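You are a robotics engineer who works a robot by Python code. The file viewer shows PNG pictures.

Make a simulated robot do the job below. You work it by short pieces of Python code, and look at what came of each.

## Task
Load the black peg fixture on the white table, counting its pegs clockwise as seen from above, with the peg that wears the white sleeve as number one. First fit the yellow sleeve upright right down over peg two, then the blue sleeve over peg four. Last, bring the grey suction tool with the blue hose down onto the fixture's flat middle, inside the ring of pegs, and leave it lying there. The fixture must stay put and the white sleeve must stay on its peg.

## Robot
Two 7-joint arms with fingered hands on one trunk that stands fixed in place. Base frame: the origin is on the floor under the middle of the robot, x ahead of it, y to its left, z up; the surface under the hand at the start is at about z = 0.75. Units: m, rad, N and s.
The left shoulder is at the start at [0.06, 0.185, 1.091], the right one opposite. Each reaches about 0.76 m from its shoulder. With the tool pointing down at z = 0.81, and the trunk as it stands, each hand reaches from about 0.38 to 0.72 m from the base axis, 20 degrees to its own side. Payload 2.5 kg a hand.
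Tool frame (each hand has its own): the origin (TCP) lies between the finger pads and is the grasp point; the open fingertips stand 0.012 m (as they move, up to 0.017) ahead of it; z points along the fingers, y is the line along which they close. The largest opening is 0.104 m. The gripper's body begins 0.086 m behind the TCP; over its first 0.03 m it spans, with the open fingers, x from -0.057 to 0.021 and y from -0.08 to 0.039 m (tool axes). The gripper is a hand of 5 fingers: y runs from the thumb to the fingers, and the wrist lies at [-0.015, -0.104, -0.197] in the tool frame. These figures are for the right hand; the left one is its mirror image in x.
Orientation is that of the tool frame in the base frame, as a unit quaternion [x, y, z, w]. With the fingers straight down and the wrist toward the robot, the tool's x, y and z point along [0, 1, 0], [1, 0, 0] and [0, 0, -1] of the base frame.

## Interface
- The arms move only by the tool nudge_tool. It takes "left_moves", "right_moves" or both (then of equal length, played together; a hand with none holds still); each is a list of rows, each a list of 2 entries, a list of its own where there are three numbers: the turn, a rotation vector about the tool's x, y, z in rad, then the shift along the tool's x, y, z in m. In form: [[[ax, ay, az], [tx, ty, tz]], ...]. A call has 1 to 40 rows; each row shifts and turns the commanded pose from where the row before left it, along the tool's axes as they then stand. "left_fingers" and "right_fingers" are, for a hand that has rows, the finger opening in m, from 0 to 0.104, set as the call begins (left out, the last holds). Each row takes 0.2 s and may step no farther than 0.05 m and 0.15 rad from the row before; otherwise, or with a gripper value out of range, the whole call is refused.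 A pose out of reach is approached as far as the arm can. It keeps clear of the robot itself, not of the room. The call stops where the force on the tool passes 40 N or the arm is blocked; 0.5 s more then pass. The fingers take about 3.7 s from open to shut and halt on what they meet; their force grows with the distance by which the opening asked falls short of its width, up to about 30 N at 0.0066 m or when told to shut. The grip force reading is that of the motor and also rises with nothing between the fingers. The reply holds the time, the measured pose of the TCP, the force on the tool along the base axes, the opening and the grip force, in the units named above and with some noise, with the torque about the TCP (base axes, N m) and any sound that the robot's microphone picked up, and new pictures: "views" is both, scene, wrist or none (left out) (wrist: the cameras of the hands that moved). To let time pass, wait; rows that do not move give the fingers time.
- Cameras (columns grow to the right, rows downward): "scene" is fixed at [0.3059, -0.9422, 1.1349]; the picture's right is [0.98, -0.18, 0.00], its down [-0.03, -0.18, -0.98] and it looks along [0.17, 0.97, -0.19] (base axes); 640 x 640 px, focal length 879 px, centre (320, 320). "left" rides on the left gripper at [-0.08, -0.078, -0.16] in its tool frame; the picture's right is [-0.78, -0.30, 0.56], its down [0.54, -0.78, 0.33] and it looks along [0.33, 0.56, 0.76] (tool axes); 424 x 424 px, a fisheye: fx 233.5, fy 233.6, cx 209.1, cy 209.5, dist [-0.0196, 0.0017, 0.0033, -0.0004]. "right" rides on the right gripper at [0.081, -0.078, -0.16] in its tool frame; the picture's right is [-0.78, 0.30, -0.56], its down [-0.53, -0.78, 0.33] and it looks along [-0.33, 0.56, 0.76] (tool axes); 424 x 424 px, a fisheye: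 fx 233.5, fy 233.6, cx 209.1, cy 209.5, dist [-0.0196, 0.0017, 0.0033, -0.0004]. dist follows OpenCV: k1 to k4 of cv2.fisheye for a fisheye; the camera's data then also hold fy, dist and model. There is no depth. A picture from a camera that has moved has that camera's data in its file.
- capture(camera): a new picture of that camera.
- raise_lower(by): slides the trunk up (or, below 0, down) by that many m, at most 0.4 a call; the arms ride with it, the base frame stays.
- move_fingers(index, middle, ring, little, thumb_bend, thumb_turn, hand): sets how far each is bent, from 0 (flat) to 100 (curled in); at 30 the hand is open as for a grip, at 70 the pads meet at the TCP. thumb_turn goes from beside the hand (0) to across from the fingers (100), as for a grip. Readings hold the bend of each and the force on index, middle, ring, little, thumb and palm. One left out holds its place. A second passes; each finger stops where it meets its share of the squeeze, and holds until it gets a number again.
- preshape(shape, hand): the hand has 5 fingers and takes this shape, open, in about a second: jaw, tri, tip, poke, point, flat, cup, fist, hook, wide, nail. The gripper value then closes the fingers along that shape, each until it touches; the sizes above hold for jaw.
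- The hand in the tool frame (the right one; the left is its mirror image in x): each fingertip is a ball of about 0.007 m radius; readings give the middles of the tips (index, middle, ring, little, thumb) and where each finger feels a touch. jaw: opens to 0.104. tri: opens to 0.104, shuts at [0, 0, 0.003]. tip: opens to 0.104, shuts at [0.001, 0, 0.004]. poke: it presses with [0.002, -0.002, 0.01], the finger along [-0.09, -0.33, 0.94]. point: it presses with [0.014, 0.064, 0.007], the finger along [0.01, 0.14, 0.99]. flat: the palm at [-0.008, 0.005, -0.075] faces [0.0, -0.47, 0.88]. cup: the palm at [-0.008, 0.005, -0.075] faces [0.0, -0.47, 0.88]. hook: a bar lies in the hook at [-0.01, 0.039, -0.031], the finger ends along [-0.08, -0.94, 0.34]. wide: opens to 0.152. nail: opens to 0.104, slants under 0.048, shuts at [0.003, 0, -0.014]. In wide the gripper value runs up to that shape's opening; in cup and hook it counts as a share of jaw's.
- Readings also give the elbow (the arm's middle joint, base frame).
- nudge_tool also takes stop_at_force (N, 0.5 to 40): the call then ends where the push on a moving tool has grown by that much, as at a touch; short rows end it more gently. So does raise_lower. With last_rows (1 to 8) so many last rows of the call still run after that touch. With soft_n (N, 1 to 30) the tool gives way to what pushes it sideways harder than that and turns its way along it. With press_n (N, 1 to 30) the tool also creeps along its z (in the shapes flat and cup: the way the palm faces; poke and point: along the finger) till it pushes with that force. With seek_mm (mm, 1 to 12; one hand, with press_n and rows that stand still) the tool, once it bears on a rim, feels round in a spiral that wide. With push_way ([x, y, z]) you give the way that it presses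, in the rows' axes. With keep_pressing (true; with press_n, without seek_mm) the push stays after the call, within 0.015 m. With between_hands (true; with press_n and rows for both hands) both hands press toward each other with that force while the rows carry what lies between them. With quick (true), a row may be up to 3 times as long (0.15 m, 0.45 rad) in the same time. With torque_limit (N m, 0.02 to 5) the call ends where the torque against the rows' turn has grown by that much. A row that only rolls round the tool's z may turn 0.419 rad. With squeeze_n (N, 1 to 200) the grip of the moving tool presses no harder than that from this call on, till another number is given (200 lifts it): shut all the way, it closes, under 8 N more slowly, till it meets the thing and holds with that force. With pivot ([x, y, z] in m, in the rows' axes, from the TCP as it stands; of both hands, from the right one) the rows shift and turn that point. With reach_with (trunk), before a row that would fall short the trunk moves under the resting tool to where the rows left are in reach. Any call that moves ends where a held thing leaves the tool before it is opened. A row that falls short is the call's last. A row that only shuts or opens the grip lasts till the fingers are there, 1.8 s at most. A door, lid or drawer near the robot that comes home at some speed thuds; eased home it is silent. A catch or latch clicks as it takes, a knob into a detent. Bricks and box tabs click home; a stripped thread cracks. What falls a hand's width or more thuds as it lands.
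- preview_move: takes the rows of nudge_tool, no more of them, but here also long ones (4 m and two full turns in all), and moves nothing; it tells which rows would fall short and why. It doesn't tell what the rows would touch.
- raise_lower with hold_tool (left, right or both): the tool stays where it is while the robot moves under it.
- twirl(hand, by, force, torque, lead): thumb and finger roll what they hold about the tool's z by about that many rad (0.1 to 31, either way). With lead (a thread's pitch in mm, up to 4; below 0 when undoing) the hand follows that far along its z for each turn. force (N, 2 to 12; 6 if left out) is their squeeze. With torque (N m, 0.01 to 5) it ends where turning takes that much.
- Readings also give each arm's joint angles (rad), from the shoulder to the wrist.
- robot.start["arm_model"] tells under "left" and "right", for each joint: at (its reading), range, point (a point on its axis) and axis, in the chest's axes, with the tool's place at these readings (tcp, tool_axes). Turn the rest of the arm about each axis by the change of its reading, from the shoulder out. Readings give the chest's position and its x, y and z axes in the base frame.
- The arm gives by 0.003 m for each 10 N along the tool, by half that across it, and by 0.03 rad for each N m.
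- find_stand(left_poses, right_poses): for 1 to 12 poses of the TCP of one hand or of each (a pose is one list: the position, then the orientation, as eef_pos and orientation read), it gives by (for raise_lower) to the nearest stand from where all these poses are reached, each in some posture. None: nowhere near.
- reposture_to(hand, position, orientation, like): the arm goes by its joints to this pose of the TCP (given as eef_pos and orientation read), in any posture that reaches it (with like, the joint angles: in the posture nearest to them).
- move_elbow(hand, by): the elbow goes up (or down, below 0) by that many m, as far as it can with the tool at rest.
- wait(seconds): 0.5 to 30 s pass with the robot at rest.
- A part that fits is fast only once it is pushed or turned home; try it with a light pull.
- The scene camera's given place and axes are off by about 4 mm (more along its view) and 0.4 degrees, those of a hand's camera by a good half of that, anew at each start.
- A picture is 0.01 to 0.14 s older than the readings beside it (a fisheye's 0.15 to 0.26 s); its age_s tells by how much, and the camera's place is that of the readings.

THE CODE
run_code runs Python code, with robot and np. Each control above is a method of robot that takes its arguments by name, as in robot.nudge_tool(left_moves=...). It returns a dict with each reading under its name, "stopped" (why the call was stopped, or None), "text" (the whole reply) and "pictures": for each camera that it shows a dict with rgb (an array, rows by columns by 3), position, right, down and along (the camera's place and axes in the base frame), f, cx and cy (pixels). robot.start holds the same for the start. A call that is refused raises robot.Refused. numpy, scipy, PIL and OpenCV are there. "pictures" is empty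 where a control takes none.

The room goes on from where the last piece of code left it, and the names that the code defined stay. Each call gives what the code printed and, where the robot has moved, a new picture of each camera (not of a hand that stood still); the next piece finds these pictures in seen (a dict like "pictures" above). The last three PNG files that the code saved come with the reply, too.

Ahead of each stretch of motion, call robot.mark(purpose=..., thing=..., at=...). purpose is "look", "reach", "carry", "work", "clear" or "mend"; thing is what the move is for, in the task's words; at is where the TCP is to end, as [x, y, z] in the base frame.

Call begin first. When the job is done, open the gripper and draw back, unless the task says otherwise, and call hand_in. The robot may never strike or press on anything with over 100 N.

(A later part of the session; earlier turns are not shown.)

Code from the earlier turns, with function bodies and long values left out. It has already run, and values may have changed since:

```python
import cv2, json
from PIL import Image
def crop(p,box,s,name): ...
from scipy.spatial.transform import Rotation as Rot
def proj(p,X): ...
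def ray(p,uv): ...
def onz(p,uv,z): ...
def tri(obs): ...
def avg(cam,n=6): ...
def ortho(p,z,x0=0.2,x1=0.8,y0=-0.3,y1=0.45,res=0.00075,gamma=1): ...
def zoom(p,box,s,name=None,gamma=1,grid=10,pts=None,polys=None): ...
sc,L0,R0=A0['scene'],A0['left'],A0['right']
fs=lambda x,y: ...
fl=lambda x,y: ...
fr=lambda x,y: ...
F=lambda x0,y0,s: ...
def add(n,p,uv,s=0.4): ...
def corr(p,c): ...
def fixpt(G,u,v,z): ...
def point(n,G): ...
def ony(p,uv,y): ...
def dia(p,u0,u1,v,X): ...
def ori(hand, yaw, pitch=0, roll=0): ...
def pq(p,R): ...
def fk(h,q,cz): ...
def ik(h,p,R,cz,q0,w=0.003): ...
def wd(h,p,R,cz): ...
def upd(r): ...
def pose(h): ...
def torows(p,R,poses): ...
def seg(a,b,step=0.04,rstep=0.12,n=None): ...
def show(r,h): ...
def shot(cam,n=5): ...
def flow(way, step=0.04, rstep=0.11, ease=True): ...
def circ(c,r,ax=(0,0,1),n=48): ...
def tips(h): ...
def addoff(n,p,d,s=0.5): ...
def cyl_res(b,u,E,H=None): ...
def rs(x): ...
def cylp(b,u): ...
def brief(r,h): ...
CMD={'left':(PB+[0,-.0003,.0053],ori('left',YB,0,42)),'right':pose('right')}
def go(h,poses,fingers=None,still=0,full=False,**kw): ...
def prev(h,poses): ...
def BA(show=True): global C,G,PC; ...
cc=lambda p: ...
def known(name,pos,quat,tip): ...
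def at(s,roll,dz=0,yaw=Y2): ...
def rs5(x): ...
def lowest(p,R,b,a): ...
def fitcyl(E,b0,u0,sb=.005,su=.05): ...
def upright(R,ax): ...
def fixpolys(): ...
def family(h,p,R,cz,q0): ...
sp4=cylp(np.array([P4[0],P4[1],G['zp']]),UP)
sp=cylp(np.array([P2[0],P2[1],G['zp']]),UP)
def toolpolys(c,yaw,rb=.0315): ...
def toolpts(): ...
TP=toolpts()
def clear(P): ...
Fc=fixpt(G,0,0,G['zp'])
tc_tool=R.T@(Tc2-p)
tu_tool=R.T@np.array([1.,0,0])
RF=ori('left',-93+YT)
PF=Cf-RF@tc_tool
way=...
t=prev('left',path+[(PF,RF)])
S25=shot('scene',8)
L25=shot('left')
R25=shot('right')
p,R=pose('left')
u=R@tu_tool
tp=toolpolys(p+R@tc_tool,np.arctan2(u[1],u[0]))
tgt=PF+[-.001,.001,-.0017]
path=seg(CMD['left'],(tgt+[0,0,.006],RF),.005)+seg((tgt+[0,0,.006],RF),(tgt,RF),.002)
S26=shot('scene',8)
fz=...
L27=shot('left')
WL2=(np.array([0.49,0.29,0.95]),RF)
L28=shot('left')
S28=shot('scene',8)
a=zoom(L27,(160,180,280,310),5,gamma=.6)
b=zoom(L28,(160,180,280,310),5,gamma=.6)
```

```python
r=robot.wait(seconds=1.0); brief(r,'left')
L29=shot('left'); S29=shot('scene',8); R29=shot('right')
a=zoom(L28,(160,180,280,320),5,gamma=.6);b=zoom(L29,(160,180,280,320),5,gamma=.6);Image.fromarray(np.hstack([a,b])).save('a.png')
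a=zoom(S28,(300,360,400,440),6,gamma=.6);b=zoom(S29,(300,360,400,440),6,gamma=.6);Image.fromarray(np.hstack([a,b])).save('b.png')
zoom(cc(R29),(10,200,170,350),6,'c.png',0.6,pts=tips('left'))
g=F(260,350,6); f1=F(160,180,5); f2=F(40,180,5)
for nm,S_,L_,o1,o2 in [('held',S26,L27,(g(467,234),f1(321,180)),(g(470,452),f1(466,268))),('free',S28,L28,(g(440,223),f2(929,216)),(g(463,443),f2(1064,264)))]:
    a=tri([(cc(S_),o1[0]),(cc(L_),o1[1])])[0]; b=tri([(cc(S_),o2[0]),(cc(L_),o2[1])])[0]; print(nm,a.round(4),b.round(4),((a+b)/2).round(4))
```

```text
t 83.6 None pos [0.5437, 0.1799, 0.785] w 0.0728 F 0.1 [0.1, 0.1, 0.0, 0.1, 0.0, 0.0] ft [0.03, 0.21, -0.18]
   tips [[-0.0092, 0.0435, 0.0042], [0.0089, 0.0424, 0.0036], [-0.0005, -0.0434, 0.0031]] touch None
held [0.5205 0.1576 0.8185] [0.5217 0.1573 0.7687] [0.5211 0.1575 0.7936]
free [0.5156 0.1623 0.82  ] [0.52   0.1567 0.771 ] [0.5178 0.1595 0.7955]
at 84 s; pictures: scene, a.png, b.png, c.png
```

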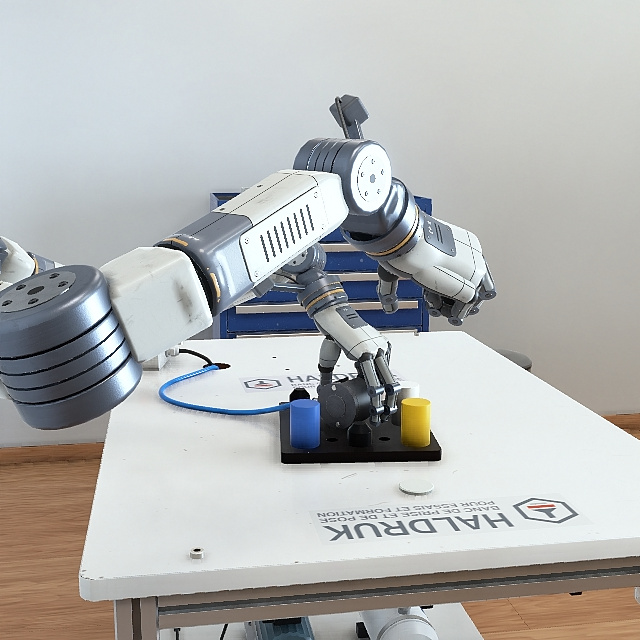

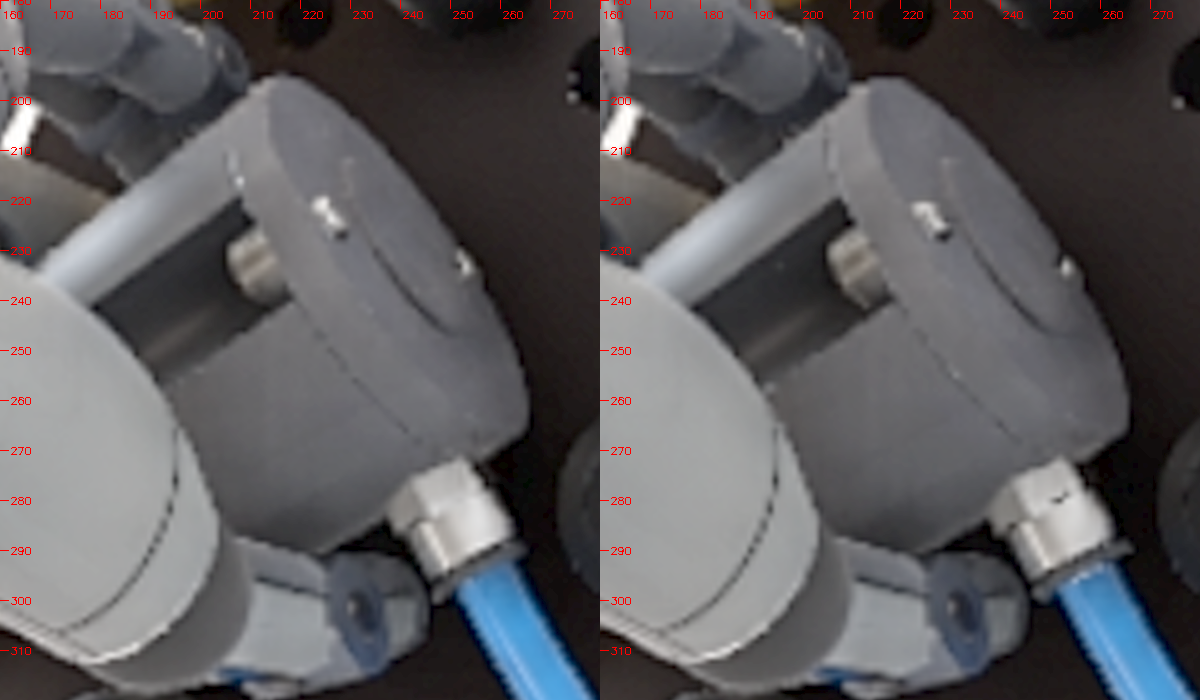

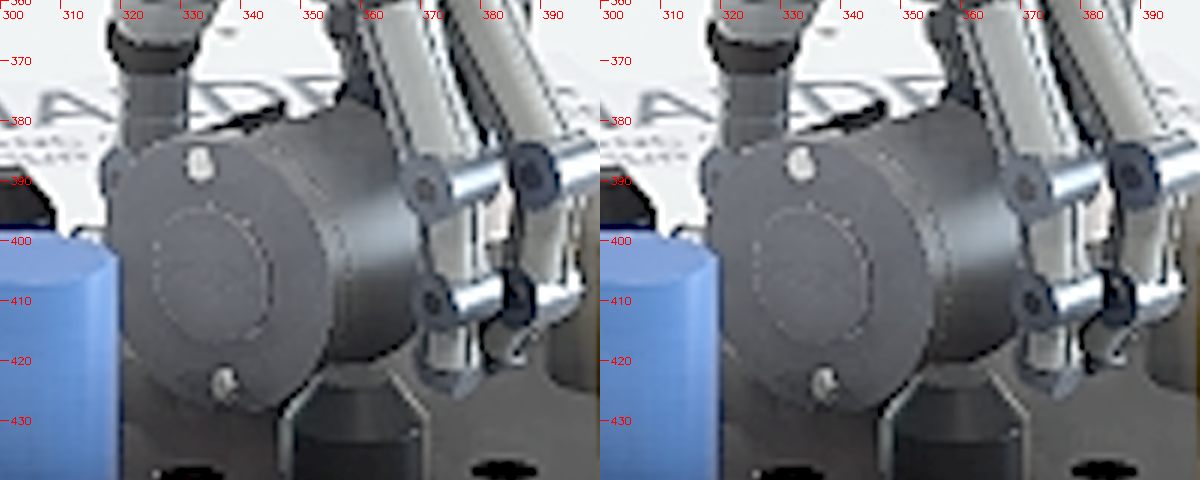

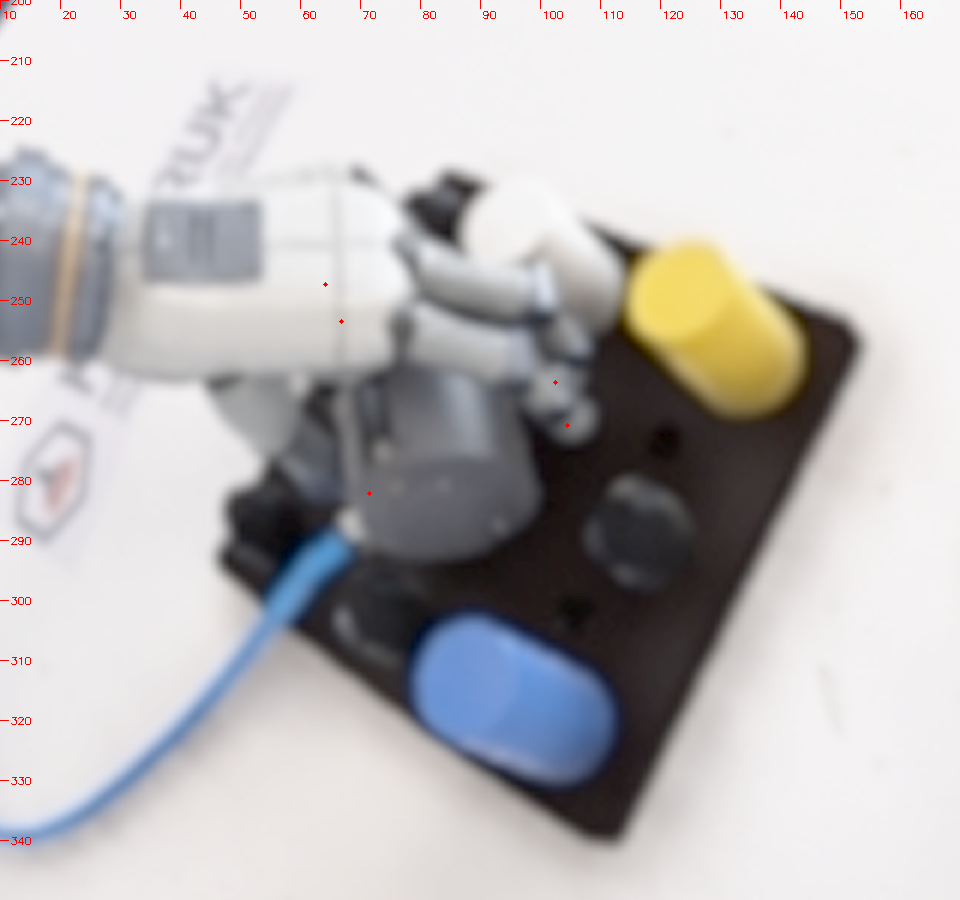

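```python
p0=CMD['left'][0]; p1=p0-0.004*RF[:,1]
path=[(p0-0.002*RF[:,1]+[0,0,.0005],RF),(p1+[0,0,.002],RF)]
path+=flow([path[-1],(p1+[0,0,.03],RF),(p1+[-.002,.003,.07],RF),WL2],step=0.022)
t=prev('left',path); print(len(path),t); assert 'every' in t
r=go('left',path,fingers=0.079,still=2)
S30=shot('scene',8); L30=shot('left'); R30=shot('right')
zoom(cc(S30),(260,350,450,470),6,'a.png',0.7,polys=sp+sp4)
c=proj(cc(L30),Fc).astype(int); zoom(cc(L30),(c[0]-95,c[1]-95,c[0]+95,c[1]+95),5,'b.png',0.6,polys=fixpolys())
zoom(cc(R30),(10,200,170,350),6,'c.png',0.6)
```

```text
14 every row is in reach
t 86.9 None pos [0.4902, 0.2889, 0.9509] w 0.0775 F 0.1 [0.1, 0.0, 0.0, 0.0, 0.1, 0.0] ft [-0.21, -0.17, 0.14]
   tips [[-0.0087, 0.046, 0.0043], [0.0094, 0.0455, 0.0037], [0.0001, -0.047, 0.0035]] touch None
   elbow [0.2415, 0.3858, 0.974] q [1.351, 0.874, -0.52, 1.29, 1.499, -1.81, -0.527] cmd [0.49 0.29 0.95]
at 87 s; pictures: scene, left, a.png, b.png, c.png
```

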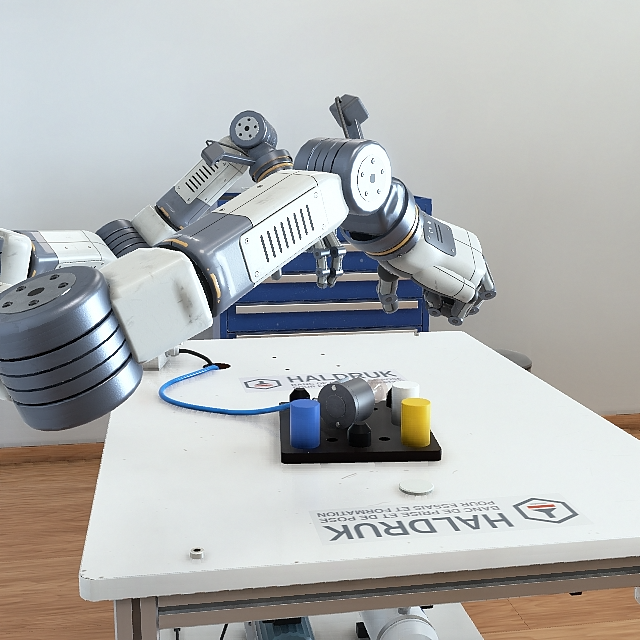

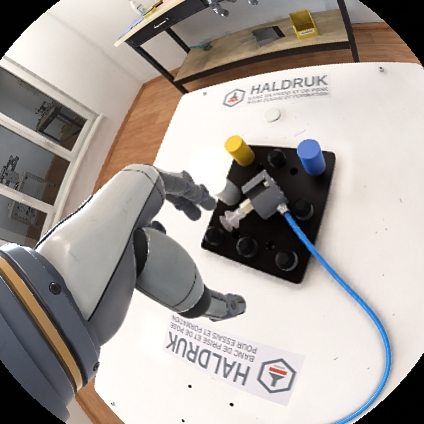

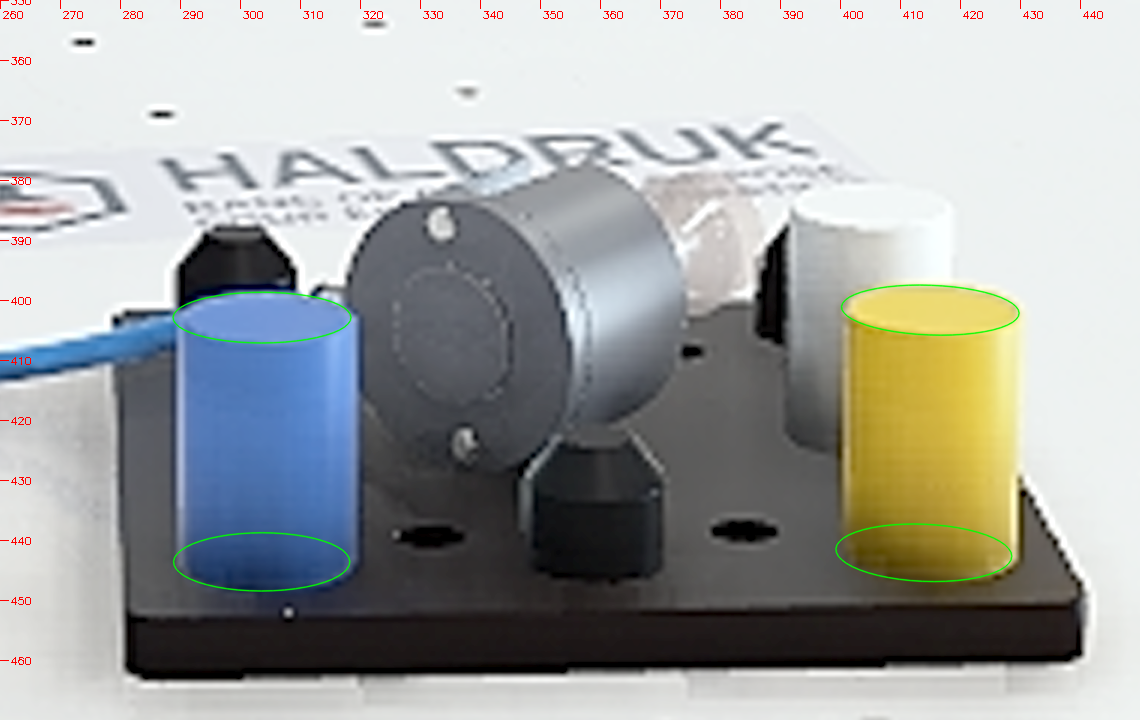

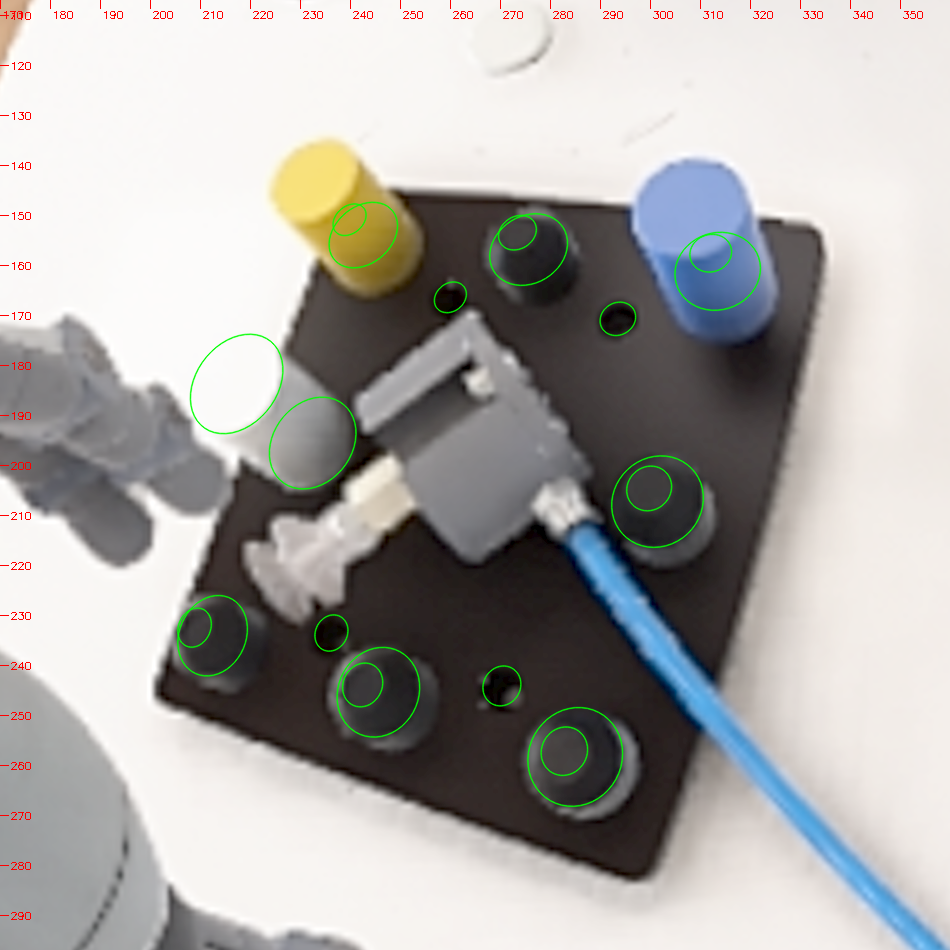

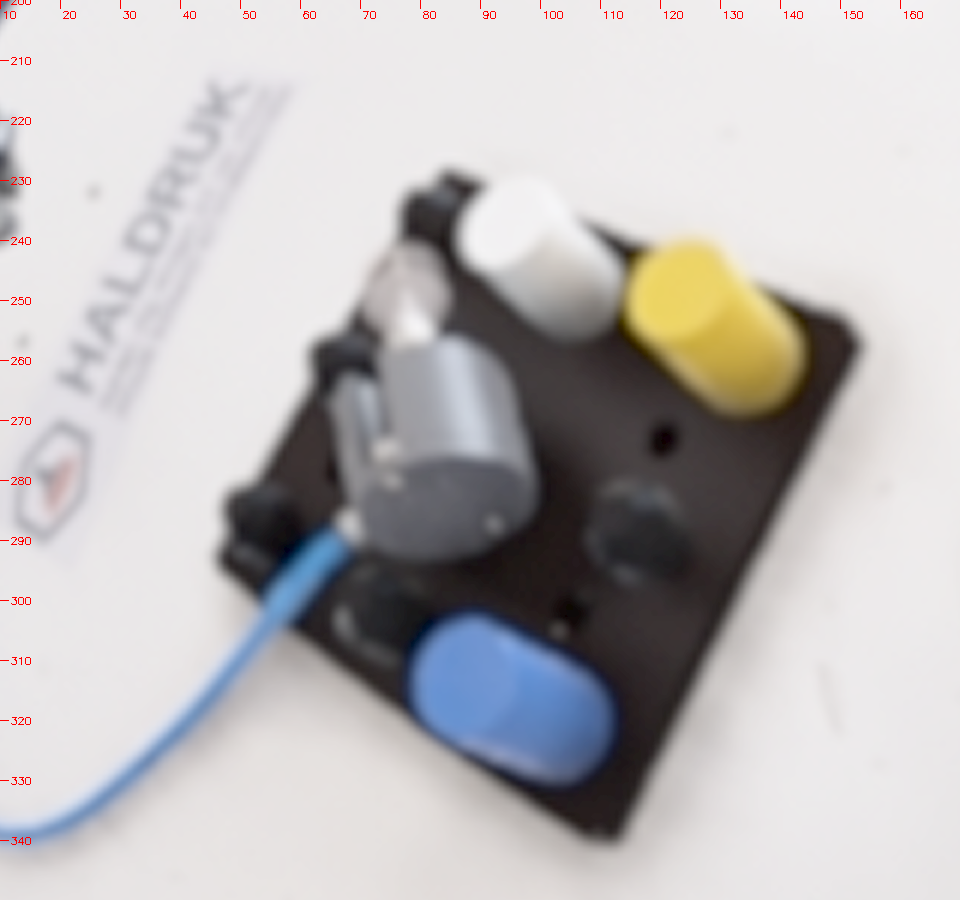

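```python
S31=shot('scene',8)
def sh(a,b,box):
    x0,y0,x1,y1=box; A=cv2.cvtColor(a['rgb'],cv2.COLOR_RGB2GRAY)[y0:y1,x0:x1].astype(np.float32); B=cv2.cvtColor(b['rgb'],cv2.COLOR_RGB2GRAY)[y0:y1,x0:x1].astype(np.float32)
    return cv2.findTransformECC(A,B,np.eye(2,3,dtype=np.float32),cv2.MOTION_TRANSLATION)[1][:,2].round(2)
print('fixture corners px',sh(sc,S31,(270,450,292,470)),sh(sc,S31,(430,445,450,468)),'disc',sh(sc,S31,(395,475,440,500)),'cable gland',sh(sc,S31,(180,345,200,360)),'tool since release',sh(S28,S31,(322,392,352,420)))
a=zoom(sc,(110,320,560,510),2,grid=0);b=zoom(S31,(110,320,560,510),2,grid=0);Image.fromarray(np.vstack([a,b])).save('a.png')
Image.fromarray(ortho(cc(L30),0.79,0.42,0.68,0.04,0.32,0.00035,0.6)).save('b.png')
```

```text
fixture corners px [ 0.28 -0.01] [ 0.2  -0.05] disc [-0.34 -0.07] cable gland [0.01 0.  ] tool since release [-0.2   1.11]
at 87 s; pictures: a.png, b.png
```

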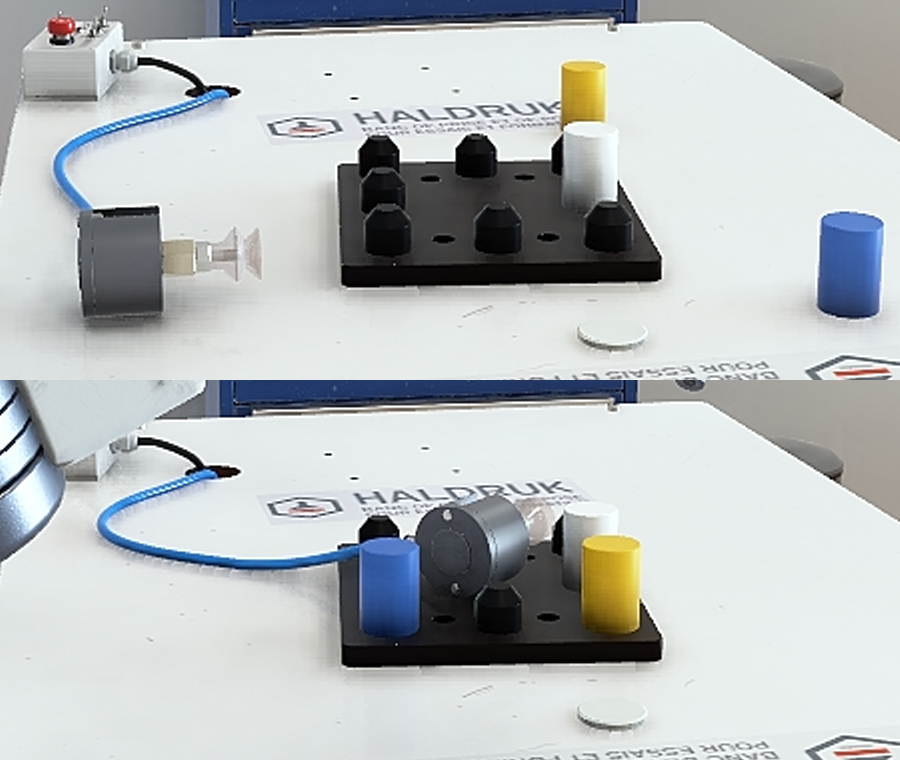

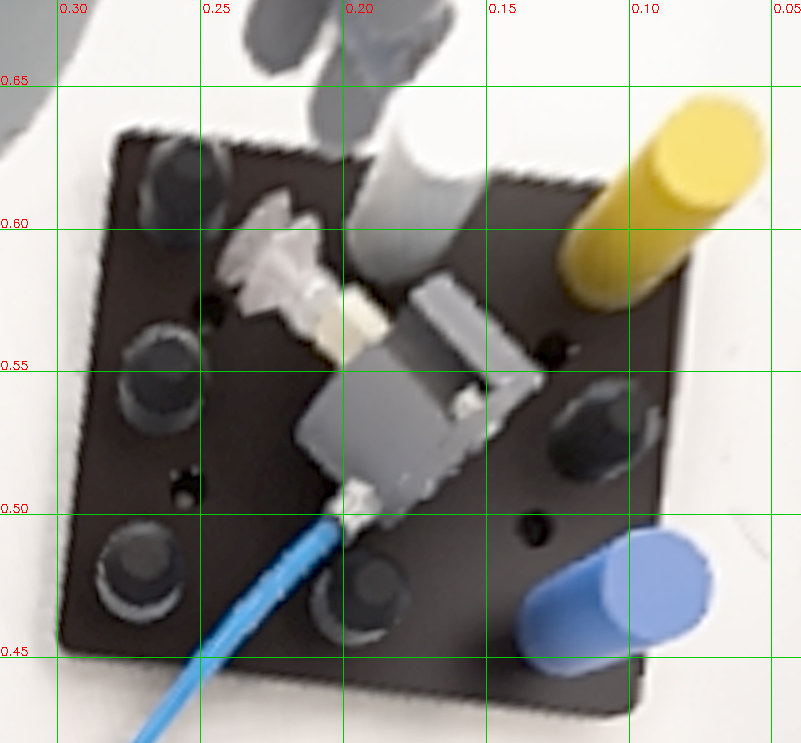

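Request:
hand_in()

```text
Handed in.
```

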